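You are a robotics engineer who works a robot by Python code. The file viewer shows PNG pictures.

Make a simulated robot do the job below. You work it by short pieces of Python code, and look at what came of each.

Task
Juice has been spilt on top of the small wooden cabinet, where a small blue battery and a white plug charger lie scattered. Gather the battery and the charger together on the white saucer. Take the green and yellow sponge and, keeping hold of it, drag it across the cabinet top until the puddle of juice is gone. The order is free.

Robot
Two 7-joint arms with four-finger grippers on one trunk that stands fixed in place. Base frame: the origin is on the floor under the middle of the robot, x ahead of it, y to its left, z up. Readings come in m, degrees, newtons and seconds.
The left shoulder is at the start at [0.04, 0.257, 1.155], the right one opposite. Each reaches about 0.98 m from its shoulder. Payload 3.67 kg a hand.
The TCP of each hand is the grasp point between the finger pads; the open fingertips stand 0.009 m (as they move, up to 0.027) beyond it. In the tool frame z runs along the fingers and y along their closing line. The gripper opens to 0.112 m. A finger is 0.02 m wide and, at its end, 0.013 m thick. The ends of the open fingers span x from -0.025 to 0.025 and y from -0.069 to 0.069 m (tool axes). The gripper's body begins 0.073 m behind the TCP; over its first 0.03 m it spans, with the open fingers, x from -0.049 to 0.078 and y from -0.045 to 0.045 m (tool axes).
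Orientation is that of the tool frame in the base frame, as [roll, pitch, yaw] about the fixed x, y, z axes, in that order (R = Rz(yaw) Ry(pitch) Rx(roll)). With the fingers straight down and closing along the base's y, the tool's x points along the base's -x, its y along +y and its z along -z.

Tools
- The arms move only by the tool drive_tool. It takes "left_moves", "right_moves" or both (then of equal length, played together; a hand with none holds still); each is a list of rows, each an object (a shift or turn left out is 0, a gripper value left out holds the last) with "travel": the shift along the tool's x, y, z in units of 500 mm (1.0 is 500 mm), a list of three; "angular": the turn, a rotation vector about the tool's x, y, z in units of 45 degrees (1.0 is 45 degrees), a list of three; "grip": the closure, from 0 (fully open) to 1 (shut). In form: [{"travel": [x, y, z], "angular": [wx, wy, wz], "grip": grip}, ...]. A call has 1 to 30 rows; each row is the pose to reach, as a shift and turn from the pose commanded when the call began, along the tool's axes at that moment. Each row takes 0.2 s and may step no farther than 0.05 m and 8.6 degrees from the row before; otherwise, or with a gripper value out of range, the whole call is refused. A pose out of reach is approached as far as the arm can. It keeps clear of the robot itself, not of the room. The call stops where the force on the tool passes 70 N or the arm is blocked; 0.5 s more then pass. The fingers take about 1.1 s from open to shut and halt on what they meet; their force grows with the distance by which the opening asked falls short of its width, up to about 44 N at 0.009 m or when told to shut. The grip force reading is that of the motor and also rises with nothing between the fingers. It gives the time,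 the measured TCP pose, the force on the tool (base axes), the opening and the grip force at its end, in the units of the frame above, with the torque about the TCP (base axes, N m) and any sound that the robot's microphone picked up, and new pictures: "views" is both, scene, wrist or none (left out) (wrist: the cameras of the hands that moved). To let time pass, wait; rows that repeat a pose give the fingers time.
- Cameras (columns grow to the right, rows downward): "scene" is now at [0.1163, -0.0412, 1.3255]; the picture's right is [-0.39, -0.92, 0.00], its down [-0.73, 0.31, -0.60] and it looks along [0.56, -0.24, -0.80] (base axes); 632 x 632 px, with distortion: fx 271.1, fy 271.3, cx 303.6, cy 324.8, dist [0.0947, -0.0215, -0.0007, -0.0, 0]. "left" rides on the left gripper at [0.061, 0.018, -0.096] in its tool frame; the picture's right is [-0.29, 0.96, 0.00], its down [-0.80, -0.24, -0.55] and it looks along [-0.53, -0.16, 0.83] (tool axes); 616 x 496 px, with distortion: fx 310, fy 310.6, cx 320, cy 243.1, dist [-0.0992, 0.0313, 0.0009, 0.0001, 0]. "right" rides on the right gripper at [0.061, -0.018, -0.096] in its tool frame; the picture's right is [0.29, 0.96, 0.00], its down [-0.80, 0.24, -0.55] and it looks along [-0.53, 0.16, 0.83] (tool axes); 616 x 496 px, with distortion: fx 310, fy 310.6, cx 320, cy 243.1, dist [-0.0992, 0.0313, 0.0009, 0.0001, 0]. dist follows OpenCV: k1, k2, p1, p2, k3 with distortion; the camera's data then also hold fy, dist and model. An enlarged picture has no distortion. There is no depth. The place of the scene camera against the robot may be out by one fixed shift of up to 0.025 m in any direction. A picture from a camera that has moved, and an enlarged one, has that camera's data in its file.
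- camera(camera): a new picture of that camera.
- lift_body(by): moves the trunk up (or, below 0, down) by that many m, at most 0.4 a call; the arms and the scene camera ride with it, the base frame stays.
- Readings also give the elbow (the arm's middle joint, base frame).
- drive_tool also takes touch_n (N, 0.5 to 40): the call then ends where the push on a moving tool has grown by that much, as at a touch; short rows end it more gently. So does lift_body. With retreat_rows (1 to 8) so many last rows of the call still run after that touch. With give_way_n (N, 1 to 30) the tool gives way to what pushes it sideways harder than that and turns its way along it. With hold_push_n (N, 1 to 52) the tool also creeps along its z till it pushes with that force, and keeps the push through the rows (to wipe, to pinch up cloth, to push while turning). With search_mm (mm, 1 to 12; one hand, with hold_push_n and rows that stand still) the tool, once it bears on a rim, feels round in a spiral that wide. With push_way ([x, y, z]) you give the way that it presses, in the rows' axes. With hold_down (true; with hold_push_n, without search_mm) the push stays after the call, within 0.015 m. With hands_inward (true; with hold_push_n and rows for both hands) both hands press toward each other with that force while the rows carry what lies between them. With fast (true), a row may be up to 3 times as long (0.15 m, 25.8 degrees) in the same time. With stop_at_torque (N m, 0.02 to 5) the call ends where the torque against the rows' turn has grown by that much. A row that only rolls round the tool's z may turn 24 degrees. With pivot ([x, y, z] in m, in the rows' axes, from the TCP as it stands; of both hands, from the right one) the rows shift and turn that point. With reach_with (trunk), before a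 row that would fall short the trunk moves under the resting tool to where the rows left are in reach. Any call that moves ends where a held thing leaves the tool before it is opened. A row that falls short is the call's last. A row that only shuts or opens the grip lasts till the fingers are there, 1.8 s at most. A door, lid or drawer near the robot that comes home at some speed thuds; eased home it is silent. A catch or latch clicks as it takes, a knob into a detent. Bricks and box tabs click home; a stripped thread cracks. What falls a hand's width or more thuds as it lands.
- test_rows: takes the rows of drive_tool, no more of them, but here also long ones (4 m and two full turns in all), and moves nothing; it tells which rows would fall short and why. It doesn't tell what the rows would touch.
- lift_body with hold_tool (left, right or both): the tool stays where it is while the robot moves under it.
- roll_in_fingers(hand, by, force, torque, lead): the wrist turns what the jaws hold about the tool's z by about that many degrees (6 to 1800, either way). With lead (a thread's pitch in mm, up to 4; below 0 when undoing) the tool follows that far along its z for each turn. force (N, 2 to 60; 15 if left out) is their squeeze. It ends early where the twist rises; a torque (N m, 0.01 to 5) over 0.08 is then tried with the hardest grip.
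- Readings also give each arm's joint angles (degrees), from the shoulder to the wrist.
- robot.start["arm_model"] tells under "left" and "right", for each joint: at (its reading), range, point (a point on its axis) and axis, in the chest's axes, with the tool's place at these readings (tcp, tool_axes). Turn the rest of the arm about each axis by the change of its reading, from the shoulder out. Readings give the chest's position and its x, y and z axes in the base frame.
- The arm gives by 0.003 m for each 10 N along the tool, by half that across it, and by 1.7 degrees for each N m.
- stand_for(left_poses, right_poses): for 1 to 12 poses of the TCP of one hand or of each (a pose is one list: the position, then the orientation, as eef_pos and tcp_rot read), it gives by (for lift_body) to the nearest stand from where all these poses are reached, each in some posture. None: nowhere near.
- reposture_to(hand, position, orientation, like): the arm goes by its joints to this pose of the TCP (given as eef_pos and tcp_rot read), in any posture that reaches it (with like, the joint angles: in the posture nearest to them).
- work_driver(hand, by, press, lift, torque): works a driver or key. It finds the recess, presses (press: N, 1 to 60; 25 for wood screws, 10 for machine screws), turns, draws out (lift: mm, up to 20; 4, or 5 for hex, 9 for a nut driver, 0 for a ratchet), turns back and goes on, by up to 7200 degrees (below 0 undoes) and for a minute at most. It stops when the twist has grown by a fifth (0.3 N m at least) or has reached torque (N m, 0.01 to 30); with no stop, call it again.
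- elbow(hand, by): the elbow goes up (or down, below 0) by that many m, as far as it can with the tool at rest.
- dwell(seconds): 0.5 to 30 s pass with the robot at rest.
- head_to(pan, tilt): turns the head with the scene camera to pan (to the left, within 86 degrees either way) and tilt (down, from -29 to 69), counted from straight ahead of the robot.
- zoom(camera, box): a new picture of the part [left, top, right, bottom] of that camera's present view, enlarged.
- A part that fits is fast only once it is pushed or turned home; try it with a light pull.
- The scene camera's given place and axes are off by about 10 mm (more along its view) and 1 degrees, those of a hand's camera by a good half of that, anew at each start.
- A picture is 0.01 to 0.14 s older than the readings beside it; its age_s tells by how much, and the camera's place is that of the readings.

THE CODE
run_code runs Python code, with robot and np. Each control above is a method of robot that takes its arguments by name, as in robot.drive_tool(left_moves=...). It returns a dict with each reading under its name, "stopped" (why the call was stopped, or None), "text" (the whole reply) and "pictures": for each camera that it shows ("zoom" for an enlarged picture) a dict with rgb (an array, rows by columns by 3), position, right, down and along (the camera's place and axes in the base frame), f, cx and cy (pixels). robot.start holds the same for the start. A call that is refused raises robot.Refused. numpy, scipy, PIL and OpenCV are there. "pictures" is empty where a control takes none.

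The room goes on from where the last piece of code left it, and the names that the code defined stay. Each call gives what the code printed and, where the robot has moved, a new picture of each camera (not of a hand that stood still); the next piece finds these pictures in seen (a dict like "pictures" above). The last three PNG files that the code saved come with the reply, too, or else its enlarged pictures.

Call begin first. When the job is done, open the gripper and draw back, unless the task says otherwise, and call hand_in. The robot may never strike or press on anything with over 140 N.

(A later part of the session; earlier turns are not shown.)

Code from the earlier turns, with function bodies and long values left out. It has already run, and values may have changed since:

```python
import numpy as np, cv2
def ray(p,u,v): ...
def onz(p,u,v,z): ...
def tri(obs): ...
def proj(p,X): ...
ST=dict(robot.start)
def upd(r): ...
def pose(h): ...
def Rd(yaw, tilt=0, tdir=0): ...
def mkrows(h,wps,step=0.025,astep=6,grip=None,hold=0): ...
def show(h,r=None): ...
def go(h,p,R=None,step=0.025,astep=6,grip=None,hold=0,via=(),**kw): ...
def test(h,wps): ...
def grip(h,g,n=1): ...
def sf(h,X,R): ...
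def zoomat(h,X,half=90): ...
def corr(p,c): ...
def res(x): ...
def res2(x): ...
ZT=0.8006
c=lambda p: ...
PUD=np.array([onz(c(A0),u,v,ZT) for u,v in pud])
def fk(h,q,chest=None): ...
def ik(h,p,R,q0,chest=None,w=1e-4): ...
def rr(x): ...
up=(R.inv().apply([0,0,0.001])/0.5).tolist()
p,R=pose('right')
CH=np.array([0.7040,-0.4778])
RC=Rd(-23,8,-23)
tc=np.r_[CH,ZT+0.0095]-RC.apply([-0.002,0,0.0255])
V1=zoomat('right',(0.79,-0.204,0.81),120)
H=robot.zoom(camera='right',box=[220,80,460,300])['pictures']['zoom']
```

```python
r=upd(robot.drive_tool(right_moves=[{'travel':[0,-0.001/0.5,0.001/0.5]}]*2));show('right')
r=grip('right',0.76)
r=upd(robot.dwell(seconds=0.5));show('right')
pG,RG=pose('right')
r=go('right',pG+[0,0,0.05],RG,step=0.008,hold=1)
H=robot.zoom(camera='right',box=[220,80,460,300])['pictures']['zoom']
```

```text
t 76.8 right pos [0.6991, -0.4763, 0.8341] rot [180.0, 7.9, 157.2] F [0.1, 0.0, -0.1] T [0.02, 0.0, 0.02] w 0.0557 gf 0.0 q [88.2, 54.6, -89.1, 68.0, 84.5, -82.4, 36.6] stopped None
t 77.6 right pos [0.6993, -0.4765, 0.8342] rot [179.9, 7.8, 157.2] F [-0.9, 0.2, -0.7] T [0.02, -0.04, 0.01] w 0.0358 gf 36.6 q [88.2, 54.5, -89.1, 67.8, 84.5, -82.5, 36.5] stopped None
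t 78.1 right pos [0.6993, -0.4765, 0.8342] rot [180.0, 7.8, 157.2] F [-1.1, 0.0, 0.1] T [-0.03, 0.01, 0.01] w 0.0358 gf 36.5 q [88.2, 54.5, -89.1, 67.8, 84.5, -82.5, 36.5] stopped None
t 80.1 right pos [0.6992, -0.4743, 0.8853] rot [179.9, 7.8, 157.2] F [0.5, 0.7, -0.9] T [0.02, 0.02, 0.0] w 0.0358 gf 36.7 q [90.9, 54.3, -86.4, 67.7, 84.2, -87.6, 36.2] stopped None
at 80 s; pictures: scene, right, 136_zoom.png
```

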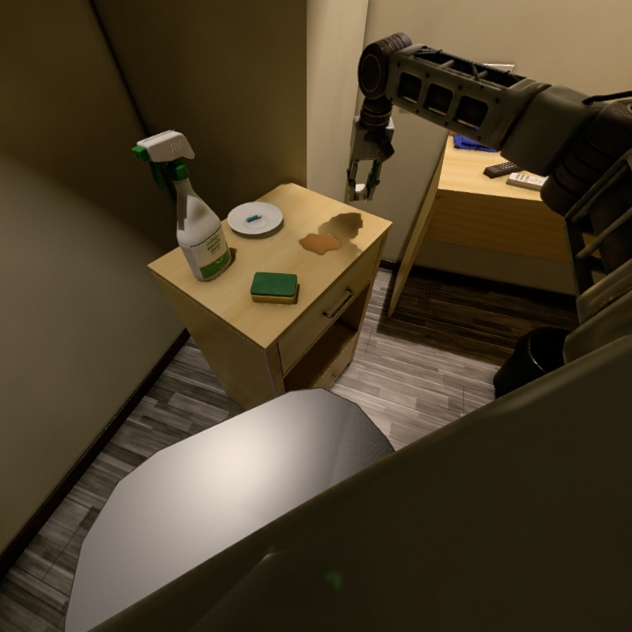

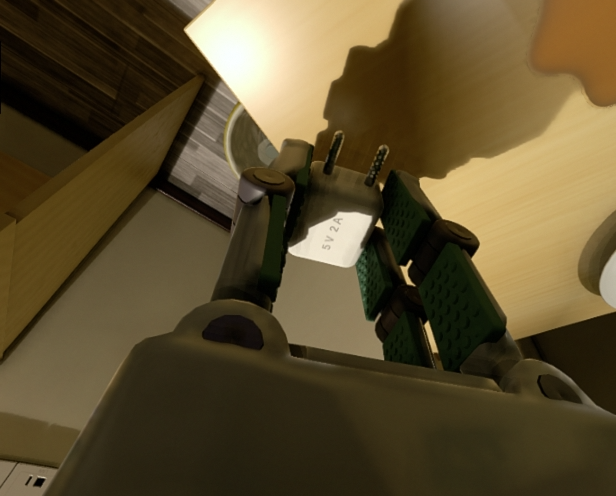

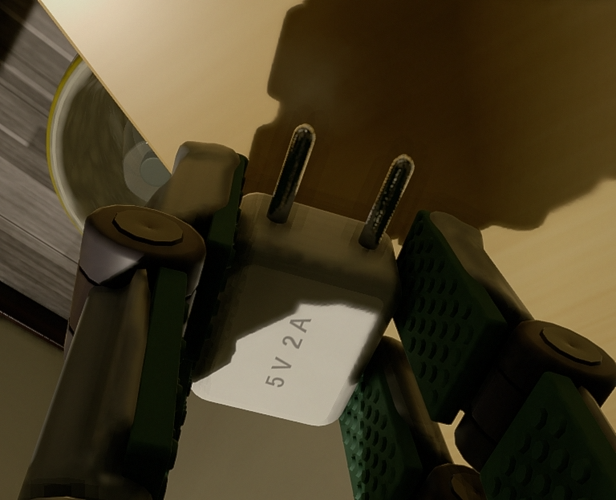

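```python
offC=RG.inv().apply(np.r_[CH,ZT]-pG);offC[1]=0;print(offC)
RP=Rd(15,5,15)
dirp=np.array([np.cos(np.radians(15)),np.sin(np.radians(15))])
tp=np.r_[np.array([0.7893,-0.204])-0.0225*dirp,0.807]-RP.apply(offC);print(tp)
test('right',[(tp+[0,0,0.05],RP),(tp,RP)])
r=go('right',tp+[0,0,0.045],RP,step=0.018,via=[((0.71,-0.40,0.90),Rd(-10,8,-10)),(tp+[0,0,0.06],RP)],hold=2)
H=robot.zoom(camera='right',box=[200,60,480,320])['pictures']['zoom']
Hs=robot.zoom(camera='scene',box=[205,160,305,260])['pictures']['zoom']
```

```text
[-0.0002  0.      0.0339]
[ 0.7645 -0.2106  0.8408]
every row is in reach
t 84.7 right pos [0.7667, -0.2113, 0.8816] rot [-179.6, 5.0, -165.3] F [0.4, 0.4, -0.9] T [0.02, -0.01, 0.01] w 0.0358 gf 36.3 q [92.7, 24.3, -88.6, 51.8, 88.9, -88.4, 12.9] stopped None
at 85 s; pictures: scene, right, 140_zoom.png, 141_zoom.png
```

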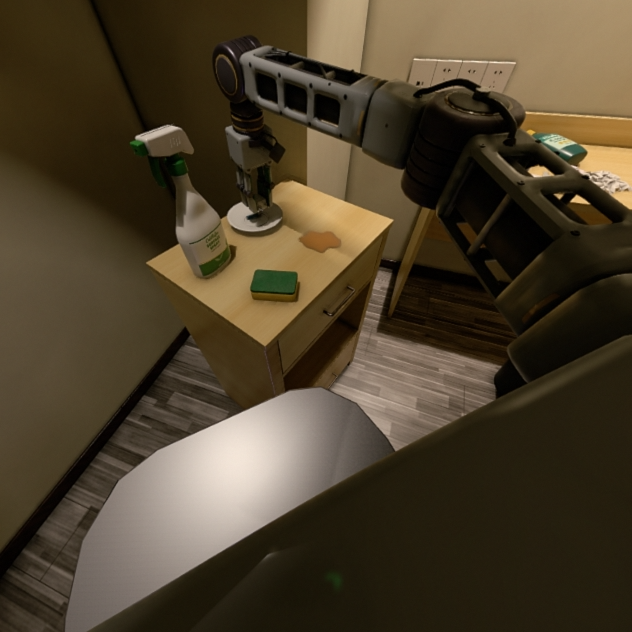

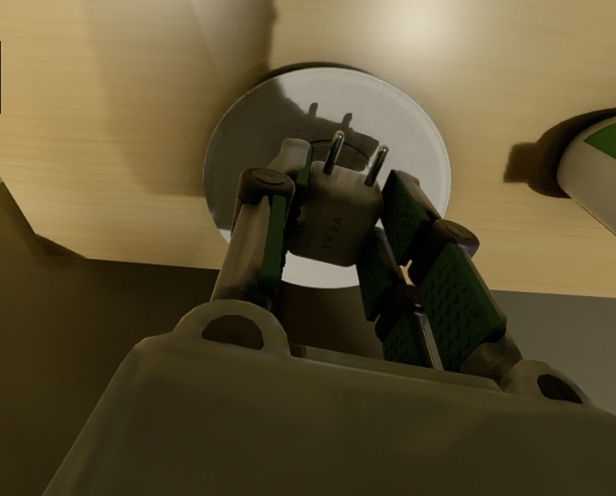

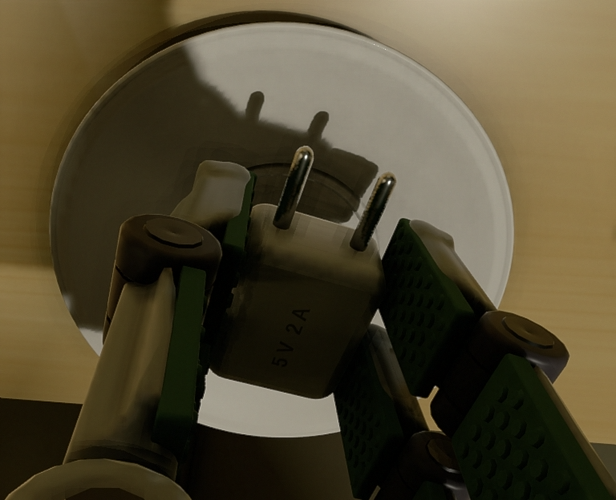

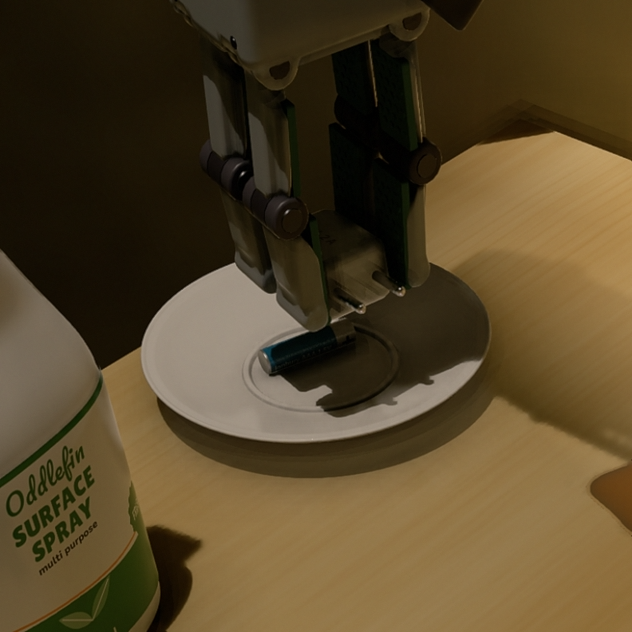

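```python
r=go('right',tp+[-0.001,0,0.018],RP,step=0.008,hold=2)
r=upd(robot.dwell(seconds=0.5));show('right')
r=go('right',tp+[-0.001,0,-0.005],RP,step=0.0012,touch_n=3)
H=robot.zoom(camera='right',box=[200,60,480,320])['pictures']['zoom']
Hs=robot.zoom(camera='scene',box=[205,160,305,260])['pictures']['zoom']
```

```text
t 85.8 right pos [0.7636, -0.211, 0.8614] rot [179.9, 5.2, -164.9] F [0.7, 0.6, -0.7] T [-0.02, -0.01, 0.01] w 0.0358 gf 36.2 q [90.9, 25.4, -88.4, 53.9, 88.3, -86.6, 13.3] stopped None
t 86.3 right pos [0.7637, -0.211, 0.8615] rot [179.9, 5.2, -164.9] F [-0.4, -0.4, -1.7] T [0.03, 0.0, 0.01] w 0.0358 gf 37.0 q [90.9, 25.4, -88.4, 53.8, 88.3, -86.6, 13.3] stopped None
t 90.7 right pos [0.7623, -0.2106, 0.8437] rot [-180.0, 5.0, -164.9] F [-0.1, -1.2, 0.0] T [-0.02, 0.0, 0.04] w 0.0358 gf 36.7 q [89.4, 25.4, -88.4, 53.8, 87.5, -85.5, 13.3] stopped stopped in row 19 (right hand): the force on the tool changed by as much as was asked; the commanded pose now lies on the row's line, as far along as the tool got
at 91 s; pictures: scene, right, 146_zoom.png, 147_zoom.png
```

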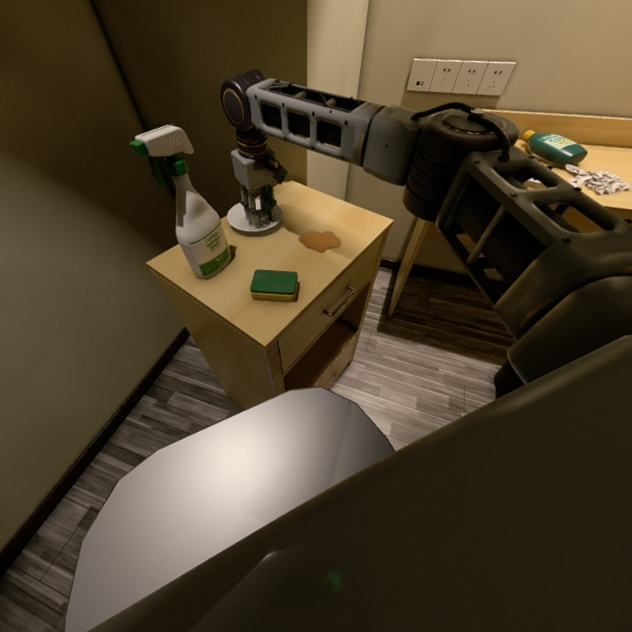

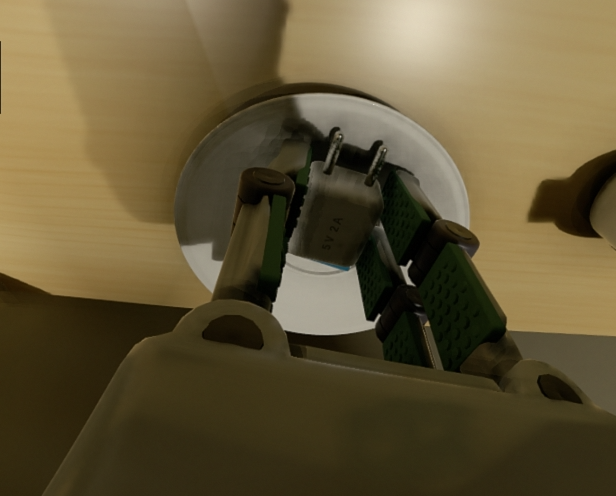

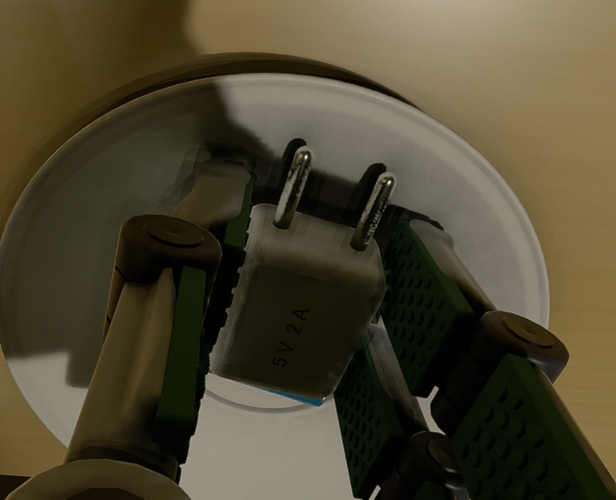

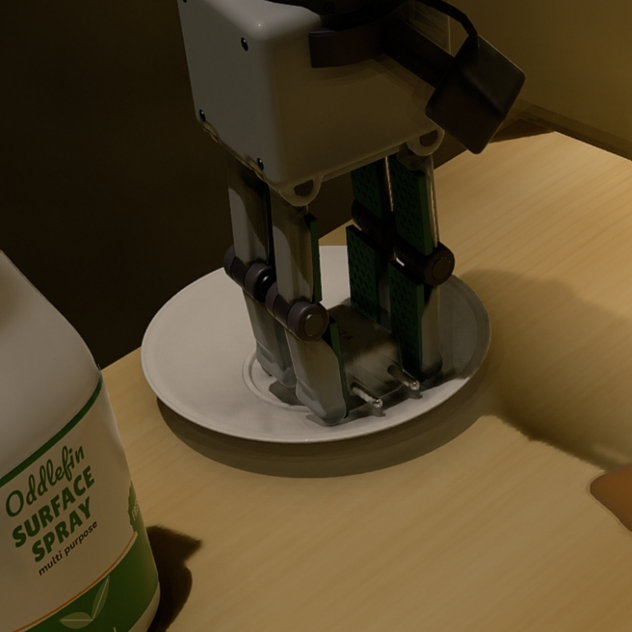

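```python
p,R=pose('right')
up=(R.inv().apply([0,0,0.0008])/0.5).tolist()
r=upd(robot.drive_tool(right_moves=[{'travel':[0,0,0],'grip':0.69},{'travel':up,'grip':0.65},{'travel':up,'grip':0.61},{'travel':up,'grip':0.60},{'travel':up,'grip':0.60}]));show('right')
r=upd(robot.dwell(seconds=1.0));show('right')
p,R=pose('right')
r=go('right',p-R.apply([0,0,0.07]),R,step=0.008,hold=1)
r=go('right',(0.70,-0.25,0.94),Rd(15,5,15),hold=1,grip=0.0)
H=zoomat('right',(0.785,-0.204,0.81),110)
Hs=robot.zoom(camera='scene',box=[205,160,305,260])['pictures']['zoom']
```

```text
t 92.2 right pos [0.7635, -0.2108, 0.8445] rot [179.9, 4.8, -164.9] F [0.1, -0.6, 0.1] T [-0.02, 0.03, -0.01] w 0.045 gf 0.0 q [89.4, 25.2, -88.4, 53.4, 87.5, -85.8, 13.1] stopped None
t 93.2 right pos [0.7635, -0.2107, 0.8445] rot [179.9, 4.8, -164.9] F [-0.7, -0.7, 0.2] T [0.01, -0.01, 0.01] w 0.045 gf 0.0 q [89.4, 25.2, -88.4, 53.4, 87.5, -85.8, 13.1] stopped None
t 95.4 right pos [0.7572, -0.2124, 0.9144] rot [179.9, 4.8, -164.9] F [0.0, -0.3, -0.1] T [0.03, 0.0, 0.0] w 0.045 gf 0.0 q [93.8, 25.8, -85.4, 54.5, 87.9, -92.1, 13.6] stopped None
t 96.7 right pos [0.6985, -0.2494, 0.9388] rot [180.0, 5.2, -164.9] F [-0.5, 0.8, 0.5] T [0.03, -0.02, 0.02] w 0.1115 gf 0.1 q [94.6, 39.1, -84.1, 73.6, 89.1, -94.4, 19.4] stopped None
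at 97 s; pictures: scene, right, 154_zoom.png, 155_zoom.png
```

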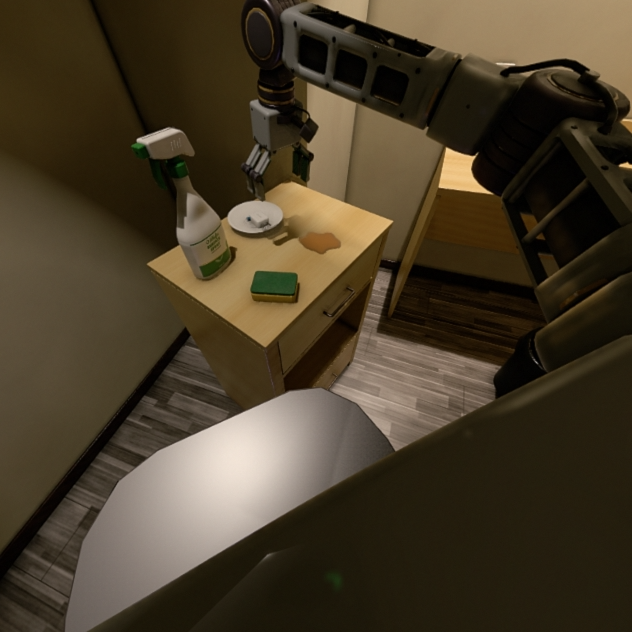

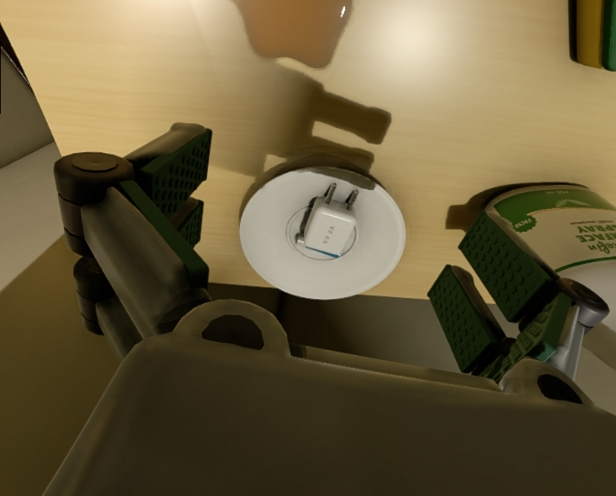

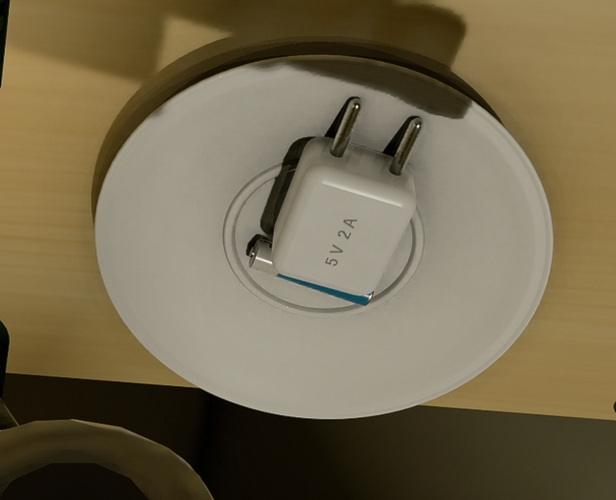

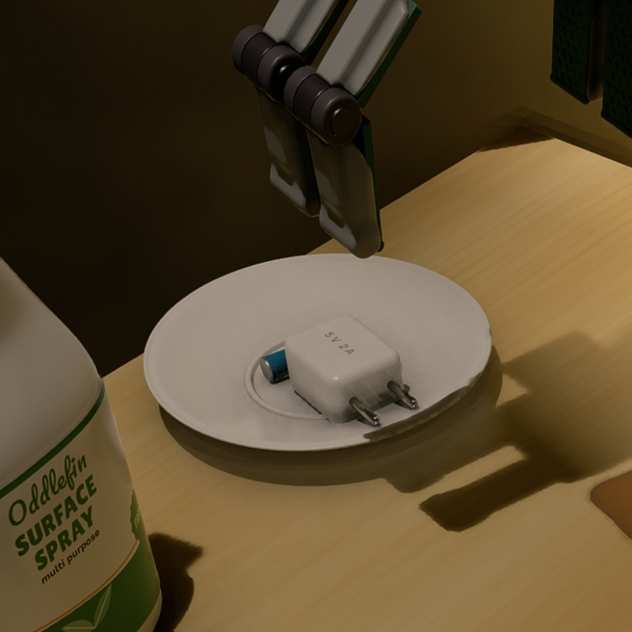

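```python
test('right',[((0.58,-0.24,0.94),Rd(40)),((0.51,-0.175,0.93),Rd(63)),((0.52,-0.152,0.83),Rd(63))])
r=go('right',(0.56,-0.24,0.94),Rd(63),hold=2)
G1=zoomat('right',(0.52,-0.152,0.82),130)
r=go('right',(0.515,-0.162,0.90),Rd(63),hold=2)
G2=zoomat('right',(0.52,-0.152,0.82),150)
print(ST['right_elbow'],ST['chest position'])
```

```text
every row is in reach
t 99.5 right pos [0.5604, -0.2409, 0.9405] rot [179.8, 0.0, -117.0] F [0.8, 0.0, -0.8] T [0.01, 0.0, 0.04] w 0.1115 gf 0.1 q [97.1, 53.0, -84.7, 101.5, 96.4, -99.7, -13.7] stopped None
t 101.1 right pos [0.5148, -0.1609, 0.8993] rot [180.0, -0.1, -117.0] F [-0.9, -0.2, -0.4] T [-0.01, -0.03, 0.0] w 0.1115 gf 0.1 q [94.4, 48.3, -86.3, 110.2, 95.0, -95.6, -0.7] stopped None
[0.2983, -0.4961, 1.0802] [0.0042, 0.0002, 1.0602]
at 101 s; pictures: scene, right, 160_zoom.png, 163_zoom.png
```

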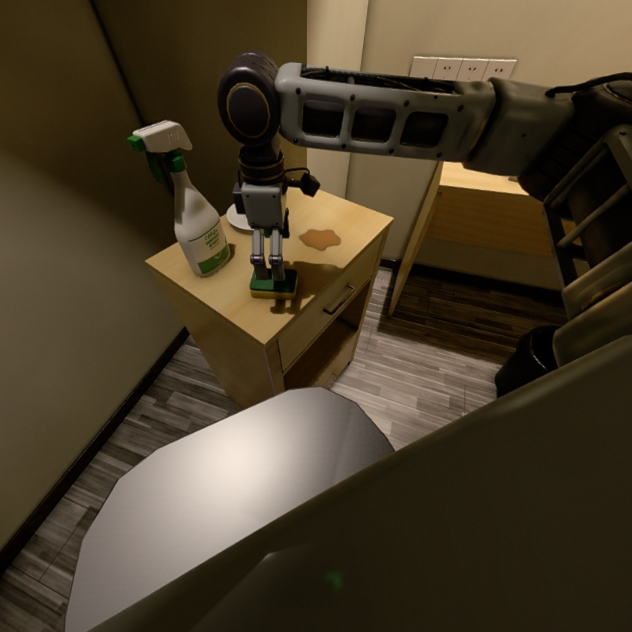

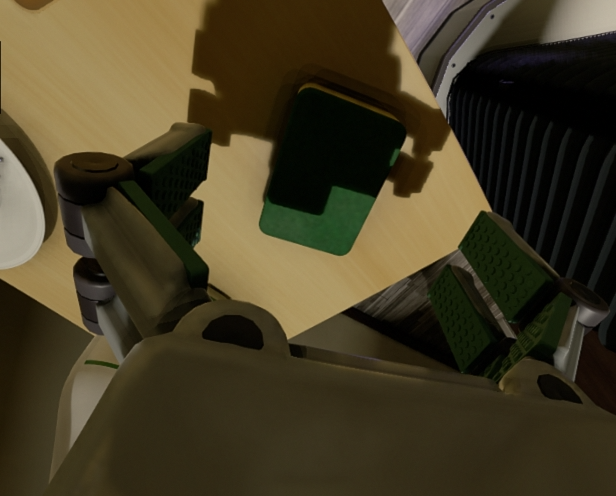

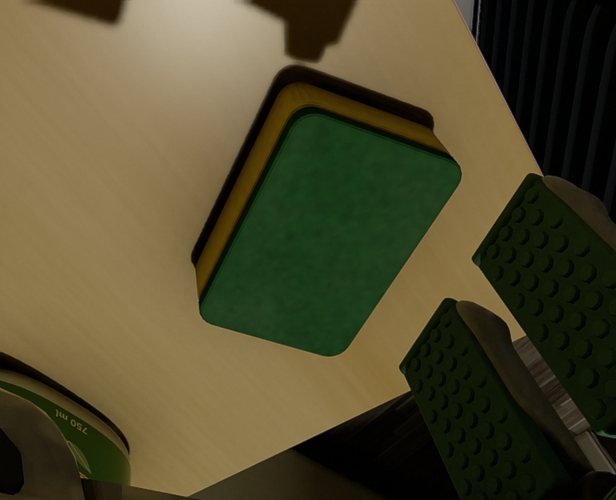

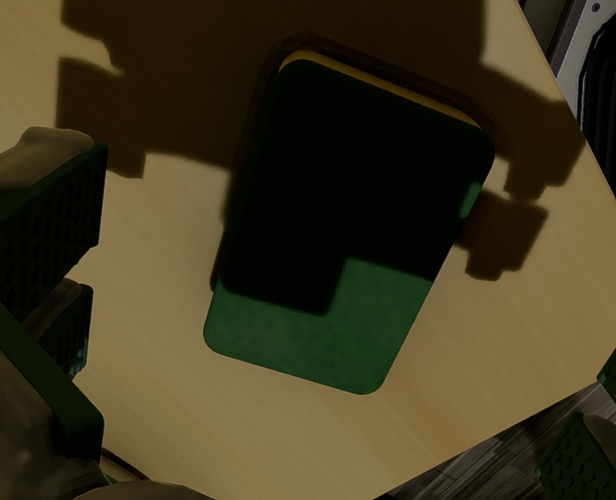

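```python
cs=[((301,105),(284,57)),((469,167),(503,138)),((342,360),(376,400)),((194,318),(199,347))]
Q=[]
for a,b in cs:
    X,e=tri([(c(G1),*a),(c(G2),*b)]);Q.append(X);print(X,e)
Q=np.array(Q);print(Q.mean(0))
d=(Q[3]-Q[0]+Q[2]-Q[1])/2;w=(Q[1]-Q[0]+Q[2]-Q[3])/2
print(np.linalg.norm(d),np.degrees(np.arctan2(d[1],d[0])),np.linalg.norm(w),np.degrees(np.arctan2(w[1],w[0])))
SP=Q.mean(0)
```

```text
[ 0.5224 -0.2118  0.8256] [0.00033879236625949645, 0.00033879236625937]
[ 0.4682 -0.182   0.8311] [0.0003160715283785924, 0.0003160715283786561]
[ 0.5135 -0.1003  0.8306] [0.0001330958148363883, 0.00013309581483625697]
[ 0.5698 -0.1311  0.828 ] [5.530003819595865e-05, 5.530003819587753e-05]
[ 0.5185 -0.1563  0.8288]
0.09347441047947297 60.248624395603244 0.06317322514539873 151.25085042615797
at 101 s; pictures: none, as the robot has not moved
```

```python
RS=Rd(60.7)
r=go('right',(SP[0],SP[1],0.865),RS,step=0.01,hold=2,grip=0.2)
r=go('right',(SP[0],SP[1],0.8335),RS,step=0.005,hold=2,touch_n=5)
Hs=robot.zoom(camera='scene',box=[225,220,325,320])['pictures']['zoom']
```

```text
t 102.5 right pos [0.519, -0.1576, 0.8647] rot [-179.8, 0.1, -119.3] F [0.1, -0.1, -0.1] T [-0.01, -0.03, -0.02] w 0.0896 gf 0.0 q [91.4, 47.8, -87.7, 110.1, 91.6, -92.5, 1.5] stopped None
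t 104.5 right pos [0.5176, -0.1549, 0.8332] rot [-179.8, 0.1, -119.3] F [-0.3, 0.4, 0.8] T [0.0, 0.02, 0.0] w 0.0896 gf 0.0 q [88.8, 47.8, -89.0, 110.4, 88.9, -90.2, 1.8] stopped None
at 105 s; pictures: scene, right, 167_zoom.png
```

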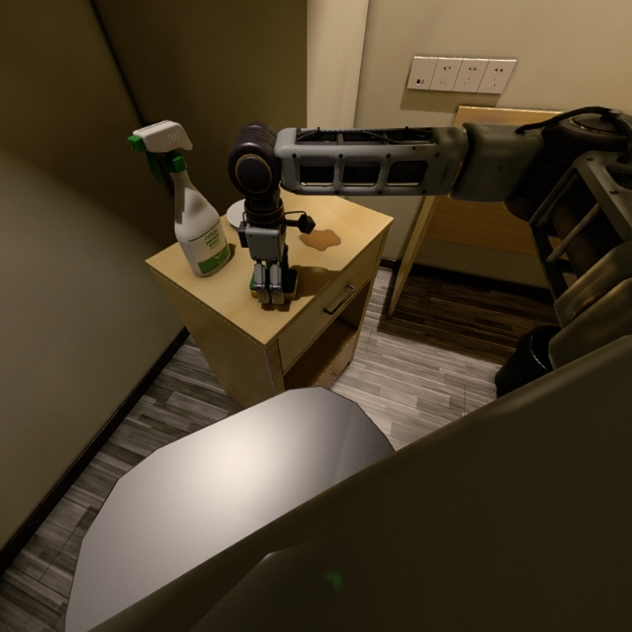

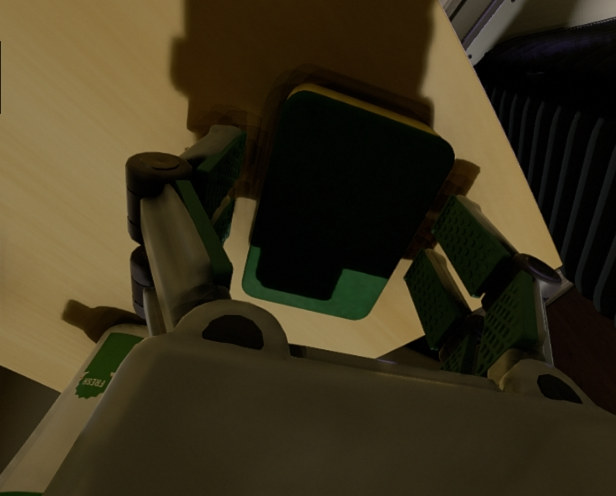

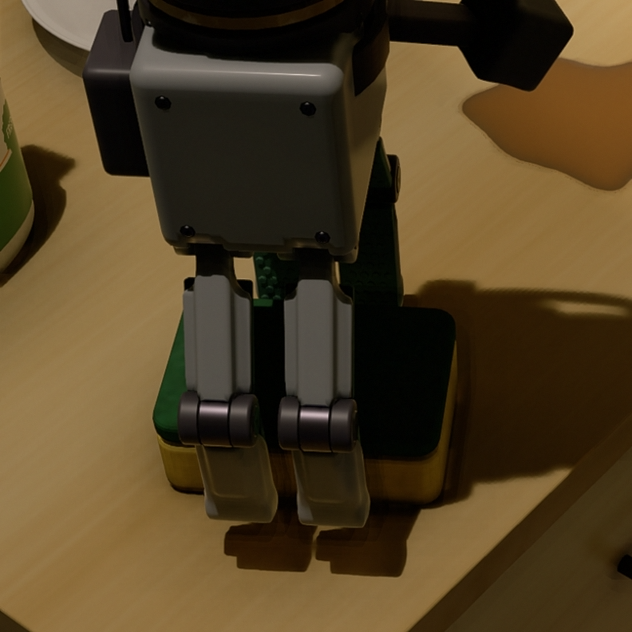

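```python
r=grip('right',0.52)
r=upd(robot.dwell(seconds=0.5));show('right')
pS,RSg=pose('right')
Hs=robot.zoom(camera='scene',box=[225,220,325,320])['pictures']['zoom']
r=go('right',pS+[0,0,0.03],RS,step=0.008,hold=2)
Hs=robot.zoom(camera='scene',box=[225,220,325,320])['pictures']['zoom']
```

```text
t 105.3 right pos [0.5183, -0.1547, 0.8358] rot [-179.8, 0.1, -119.3] F [0.2, 0.4, 2.6] T [-0.01, 0.04, 0.0] w 0.0552 gf 7.2 q [88.9, 47.7, -88.9, 110.3, 89.1, -90.3, 1.8] stopped None
t 105.8 right pos [0.5183, -0.1547, 0.8358] rot [-179.8, 0.1, -119.3] F [0.0, -1.0, 2.3] T [-0.01, 0.0, 0.0] w 0.0552 gf 7.8 q [88.9, 47.7, -88.9, 110.3, 89.1, -90.3, 1.8] stopped None
t 107.1 right pos [0.5185, -0.1546, 0.8641] rot [179.8, 0.0, -119.2] F [0.8, -0.1, -0.1] T [0.03, -0.04, 0.02] w 0.0548 gf 6.3 q [91.5, 47.6, -88.0, 109.9, 92.1, -92.4, 1.6] stopped None
at 107 s; pictures: scene, right, 171_zoom.png, 173_zoom.png
```

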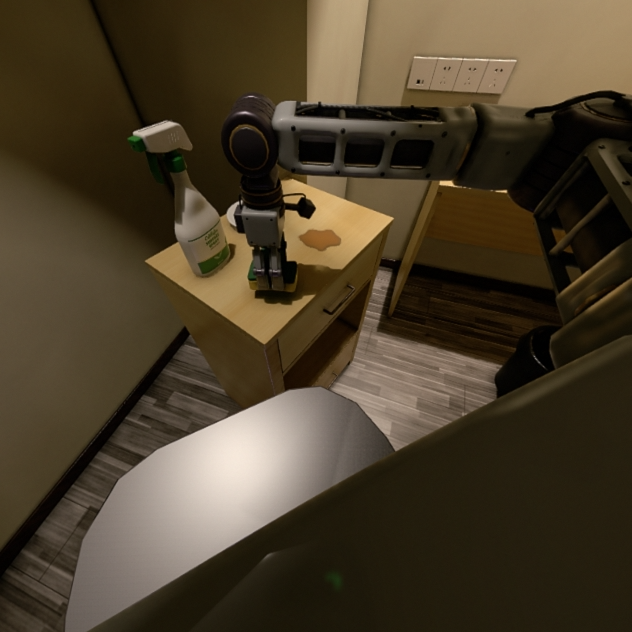

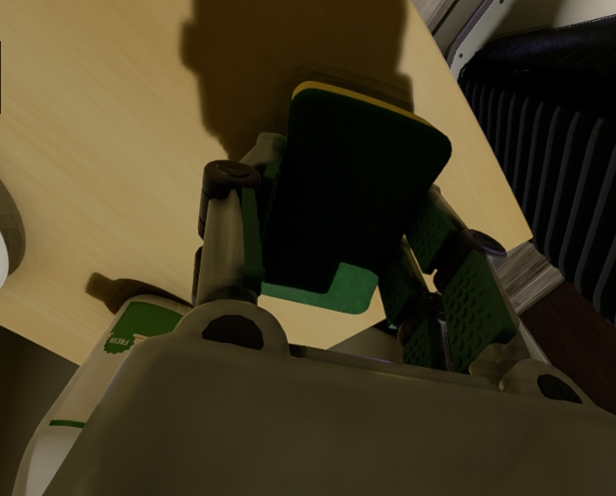

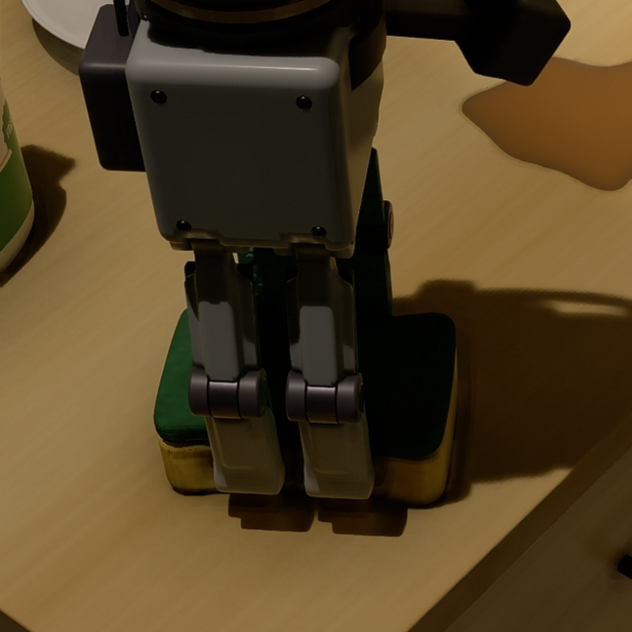

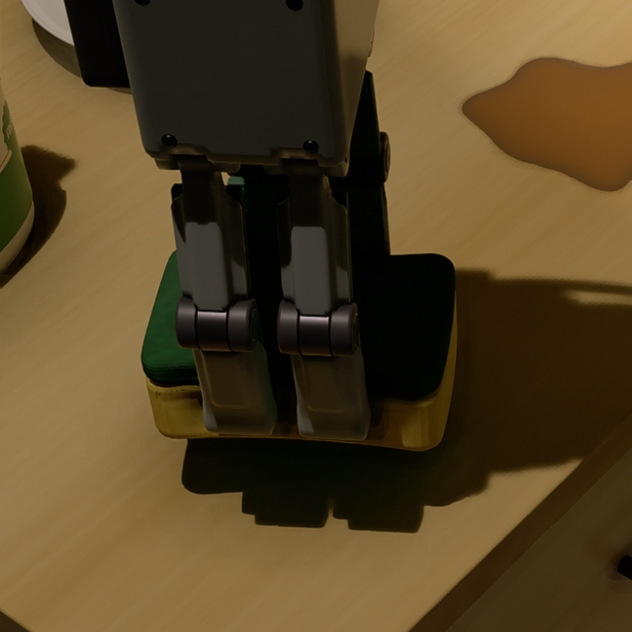

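```python
r=grip('right',0.62)
r=upd(robot.dwell(seconds=0.5));show('right')
nv=np.array([0.894,0.448,0]);uv=np.array([0.448,-0.894,0])
def cab(u,n,z): return u*uv+n*nv+[0,0,z]
print('puddle u',(PUD@uv).min(),(PUD@uv).max(),'n',(PUD@nv).min(),(PUD@nv).max())
RW=Rd(26.6)
test('right',[(cab(0.47,0.42,0.865),RW),(cab(0.47,0.42,0.83),RW),(cab(0.69,0.40,0.83),RW),(cab(0.69,0.45,0.83),RW),(cab(0.47,0.45,0.83),RW)])
r=go('right',cab(0.475,0.42,0.86),RW,step=0.015,astep=4,hold=2)
r=upd(robot.dwell(seconds=0.5));show('right')
r=go('right',cab(0.475,0.42,0.828),RW,step=0.0015,touch_n=3)
Hs=robot.zoom(camera='scene',box=[250,180,370,300])['pictures']['zoom']
```

```text
t 107.9 right pos [0.5185, -0.1551, 0.8636] rot [179.6, -0.1, -119.2] F [0.3, -0.1, -0.6] T [0.01, -0.04, 0.01] w 0.0449 gf 10.0 q [91.5, 47.5, -88.0, 109.7, 92.2, -92.6, 1.5] stopped None
t 108.4 right pos [0.5186, -0.155, 0.8637] rot [179.6, -0.1, -119.2] F [0.5, 0.3, 0.6] T [-0.02, 0.01, 0.02] w 0.0449 gf 9.5 q [91.5, 47.5, -88.0, 109.7, 92.2, -92.6, 1.5] stopped None
puddle u 0.5323904940666331 0.6241239419048322 n 0.37093130708836836 0.4704584388819604
every row is in reach
t 110.7 right pos [0.5887, -0.2372, 0.8619] rot [-179.8, -0.1, -153.6] F [0.1, -0.4, 0.3] T [-0.02, -0.02, -0.04] w 0.0449 gf 9.8 q [90.7, 50.5, -88.0, 97.7, 90.4, -92.4, 20.7] stopped None
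t 111.2 right pos [0.5885, -0.237, 0.8618] rot [-179.7, 0.0, -153.5] F [0.2, -0.3, -0.1] T [0.01, -0.02, 0.01] w 0.0449 gf 9.4 q [90.7, 50.5, -88.0, 97.7, 90.3, -92.4, 20.8] stopped None
t 115.2 right pos [0.5871, -0.2363, 0.8399] rot [-179.7, 0.0, -153.5] F [0.4, -0.4, 1.6] T [0.04, 0.03, 0.02] w 0.0449 gf 9.7 q [88.8, 50.6, -88.5, 97.9, 88.9, -90.6, 20.8] stopped stopped in row 18 (right hand): the force on the tool changed by as much as was asked; the commanded pose now lies on the row's line, as far along as the tool got
at 115 s; pictures: scene, right, 181_zoom.png
```

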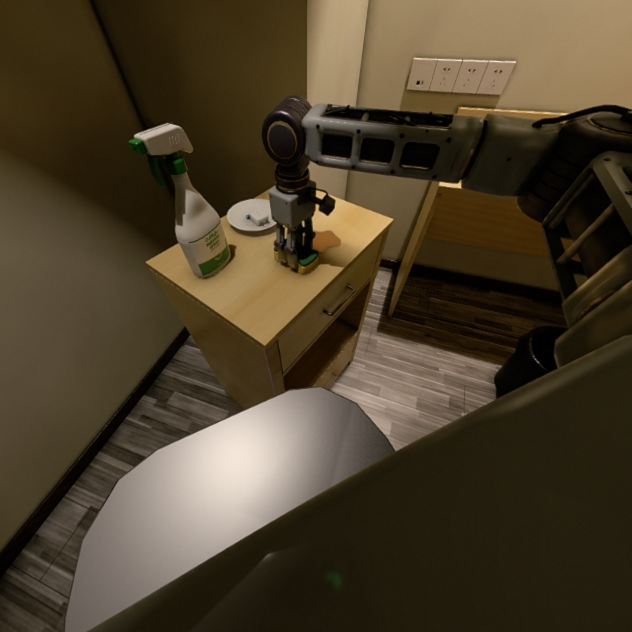

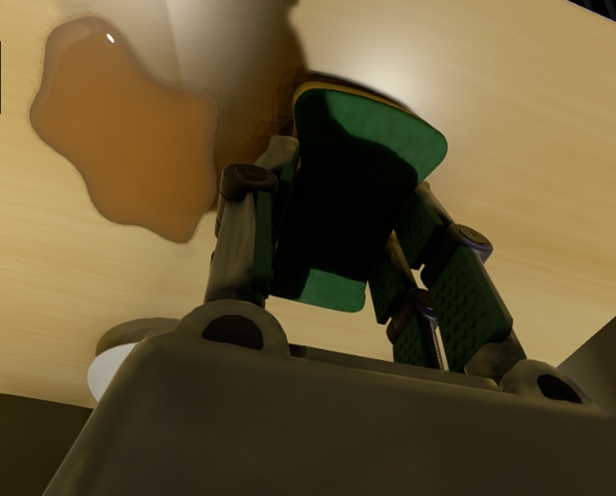

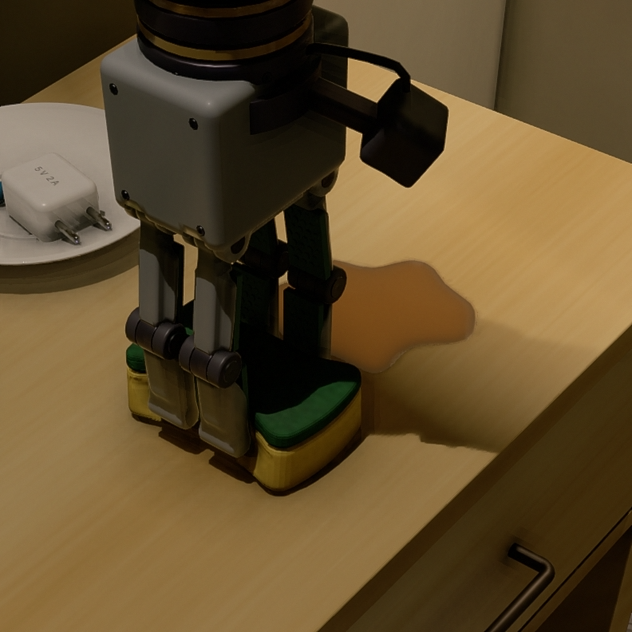

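```python
p,R=pose('right')
r=upd(robot.drive_tool(right_moves=[{'travel':[0,0,0]}]*5,hold_push_n=4));show('right')
p,R=pose('right')
r=go('right',cab(0.685,0.42,p[2]),R,step=0.0075,hold_push_n=4)
print(r['text'].split('\n')[-1])
Hs=robot.zoom(camera='scene',box=[270,170,400,300])['pictures']['zoom']
```

```text
t 116.5 right pos [0.5869, -0.237, 0.838] rot [-179.7, 0.0, -153.5] F [0.7, 0.2, 2.8] T [0.0, 0.01, 0.0] w 0.0452 gf 10.1 q [88.6, 50.6, -88.5, 98.0, 88.7, -90.5, 20.9] stopped None
t 122.8 right pos [0.6846, -0.4221, 0.8366] rot [179.9, -0.1, -153.3] F [-0.7, 2.2, 3.6] T [0.05, 0.05, -0.01] w 0.0452 gf 10.6 q [86.7, 50.6, -85.0, 67.5, 87.2, -91.3, -9.8] stopped None
head pan, tilt: [-23.2, 52.6]
at 123 s; pictures: scene, right, 185_zoom.png
```

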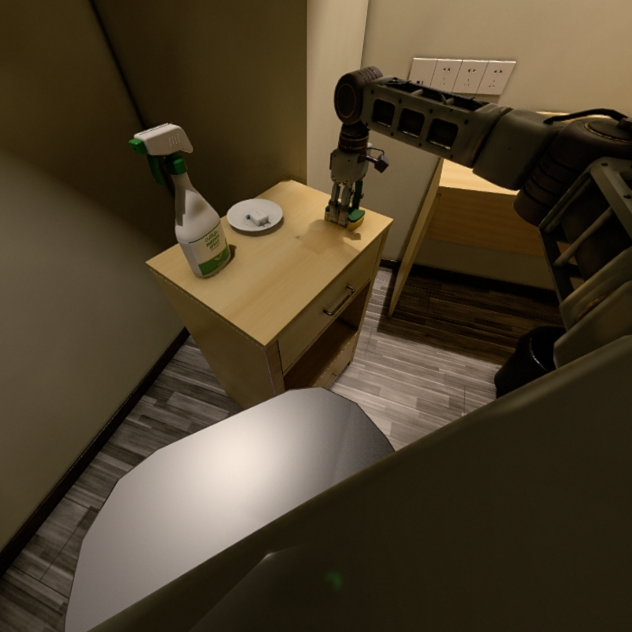

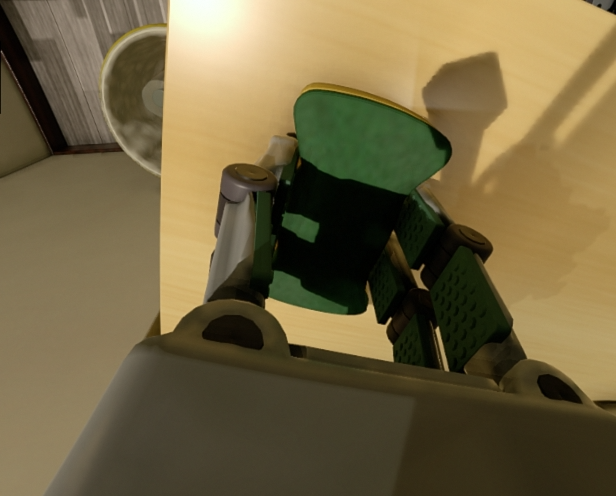

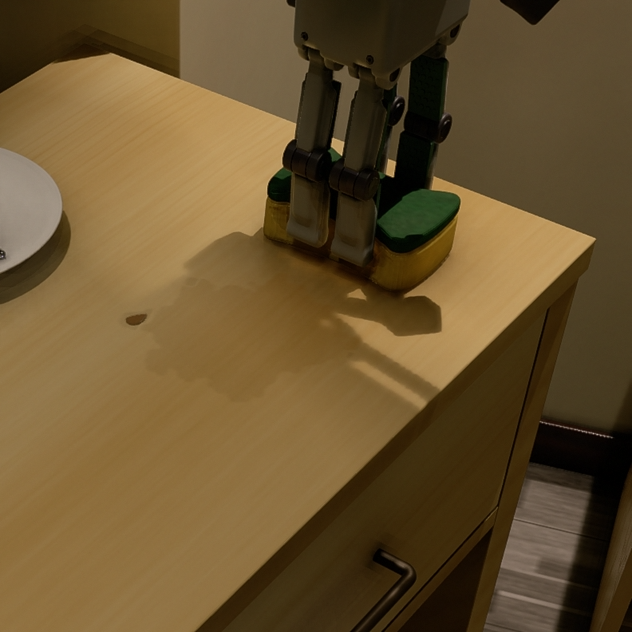

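```python
p,R=pose('right')
r=go('right',cab(0.67,0.448,p[2]),R,step=0.006,hold_push_n=4)
p,R=pose('right')
r=go('right',cab(0.48,0.448,p[2]),R,step=0.0075,hold_push_n=4)
Hs=robot.zoom(camera='scene',box=[270,170,400,300])['pictures']['zoom']
p,R=pose('right')
r=go('right',cab(0.48,0.395,p[2]),R,step=0.006,hold_push_n=4)
p,R=pose('right')
r=go('right',cab(0.685,0.395,p[2]),R,step=0.0075,hold_push_n=4)
Hs=robot.zoom(camera='scene',box=[270,170,400,300])['pictures']['zoom']
```

```text
t 124.2 right pos [0.6994, -0.4002, 0.8357] rot [-179.8, -0.2, -153.5] F [-2.8, -2.0, 4.3] T [-0.06, 0.01, -0.02] w 0.0452 gf 10.0 q [86.7, 46.5, -84.7, 64.2, 86.4, -91.5, -9.0] stopped None
t 129.8 right pos [0.6171, -0.2282, 0.837] rot [-179.6, 0.0, -153.5] F [1.1, -2.3, 4.5] T [-0.07, -0.05, 0.01] w 0.0452 gf 10.6 q [83.5, 46.0, -81.9, 91.4, 85.1, -93.5, 18.4] stopped None
t 132.2 right pos [0.5672, -0.2511, 0.8379] rot [-179.9, 0.1, -153.5] F [2.4, 1.6, 4.8] T [0.0, -0.05, 0.04] w 0.0452 gf 10.7 q [81.9, 54.4, -80.6, 102.5, 85.7, -93.4, 20.9] stopped None
t 138.2 right pos [0.6598, -0.4343, 0.8358] rot [179.7, -0.1, -153.5] F [-0.9, 2.3, 3.1] T [0.05, -0.02, 0.0] w 0.0452 gf 10.5 q [81.4, 55.0, -77.4, 73.5, 83.8, -93.8, -8.9] stopped None
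at 138 s; pictures: scene, right, 189_zoom.png, 192_zoom.png
```

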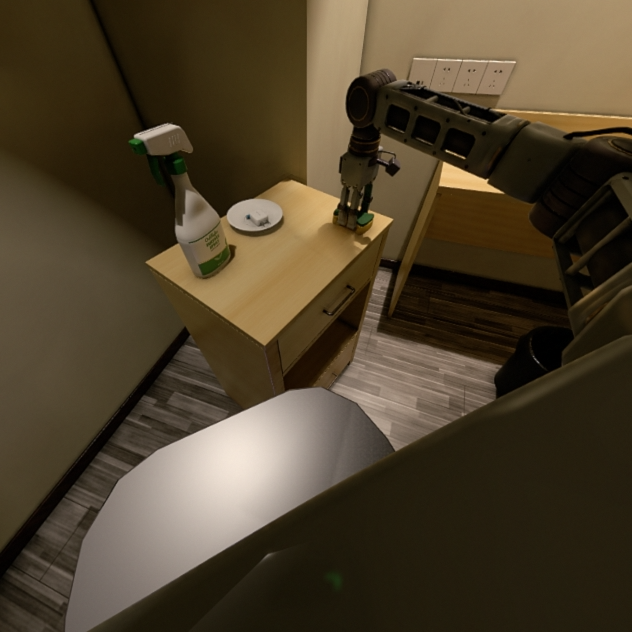

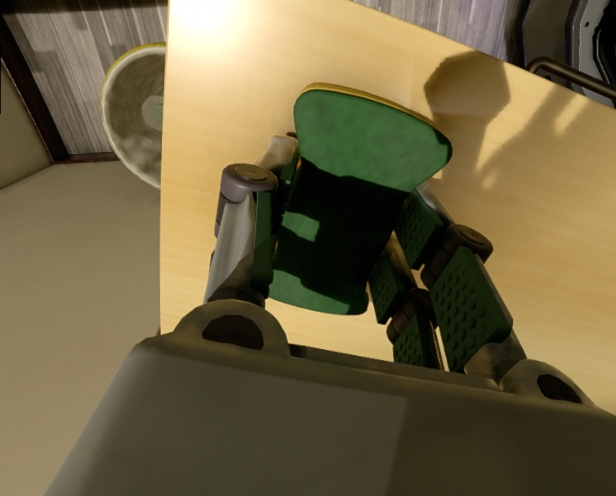

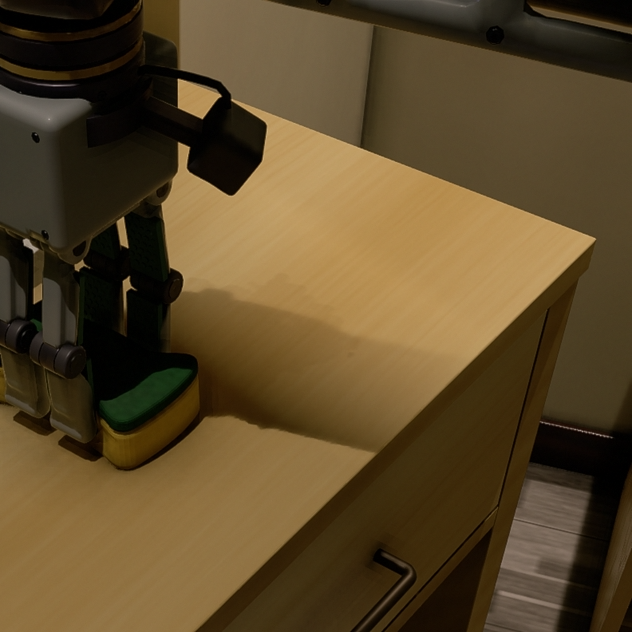

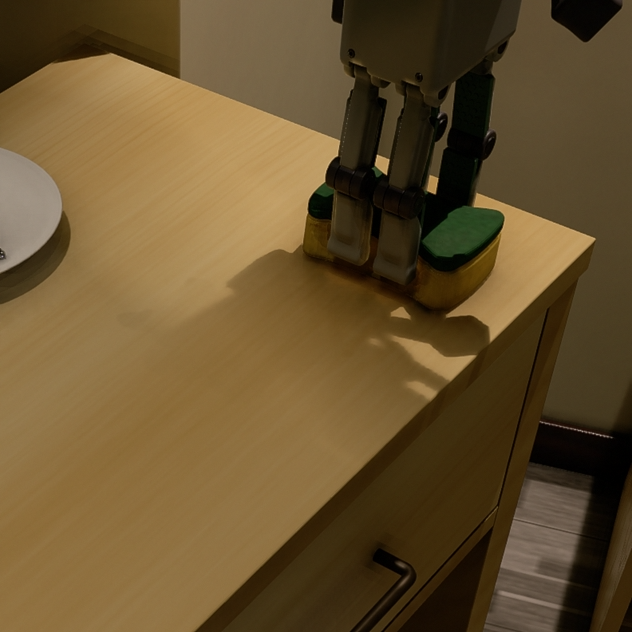

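```python
p,R=pose('right')
r=go('right',cab(0.68,0.444,p[2]),R,step=0.006,hold_push_n=4)
p,R=pose('right')
r=go('right',cab(0.47,0.444,p[2]),R,step=0.0075,hold_push_n=4)
p,R=pose('right')
r=go('right',p+[0,0,0.04],R,step=0.01)
r=go('right',(pS[0],pS[1],0.885),RS,step=0.015,astep=4,hold=2)
Hs=robot.zoom(camera='scene',box=[270,170,400,300])['pictures']['zoom']
```

```text
t 140.5 right pos [0.7006, -0.4112, 0.8368] rot [-179.9, -0.2, -153.4] F [-2.0, -1.8, 3.5] T [-0.09, 0.03, -0.02] w 0.0452 gf 10.2 q [82.6, 46.3, -77.3, 62.9, 81.9, -94.2, -10.7] stopped None
t 146.8 right pos [0.6093, -0.2225, 0.8368] rot [-179.7, 0.0, -153.4] F [1.1, -1.9, 3.6] T [-0.07, -0.06, 0.02] w 0.0452 gf 10.6 q [77.9, 45.3, -74.6, 92.9, 81.3, -97.1, 19.4] stopped None
t 147.9 right pos [0.6087, -0.2218, 0.8754] rot [-179.9, -0.1, -153.4] F [0.6, -0.8, -0.8] T [0.01, -0.05, -0.02] w 0.0448 gf 9.6 q [80.3, 44.8, -72.5, 92.7, 83.3, -100.8, 19.6] stopped None
t 150.3 right pos [0.5193, -0.1559, 0.8838] rot [179.5, 0.1, -119.4] F [-0.1, 0.7, -0.7] T [-0.01, 0.0, -0.01] w 0.0448 gf 9.3 q [79.4, 45.8, -72.2, 109.6, 86.6, -101.9, 1.7] stopped None
at 150 s; pictures: scene, right, 198_zoom.png
```

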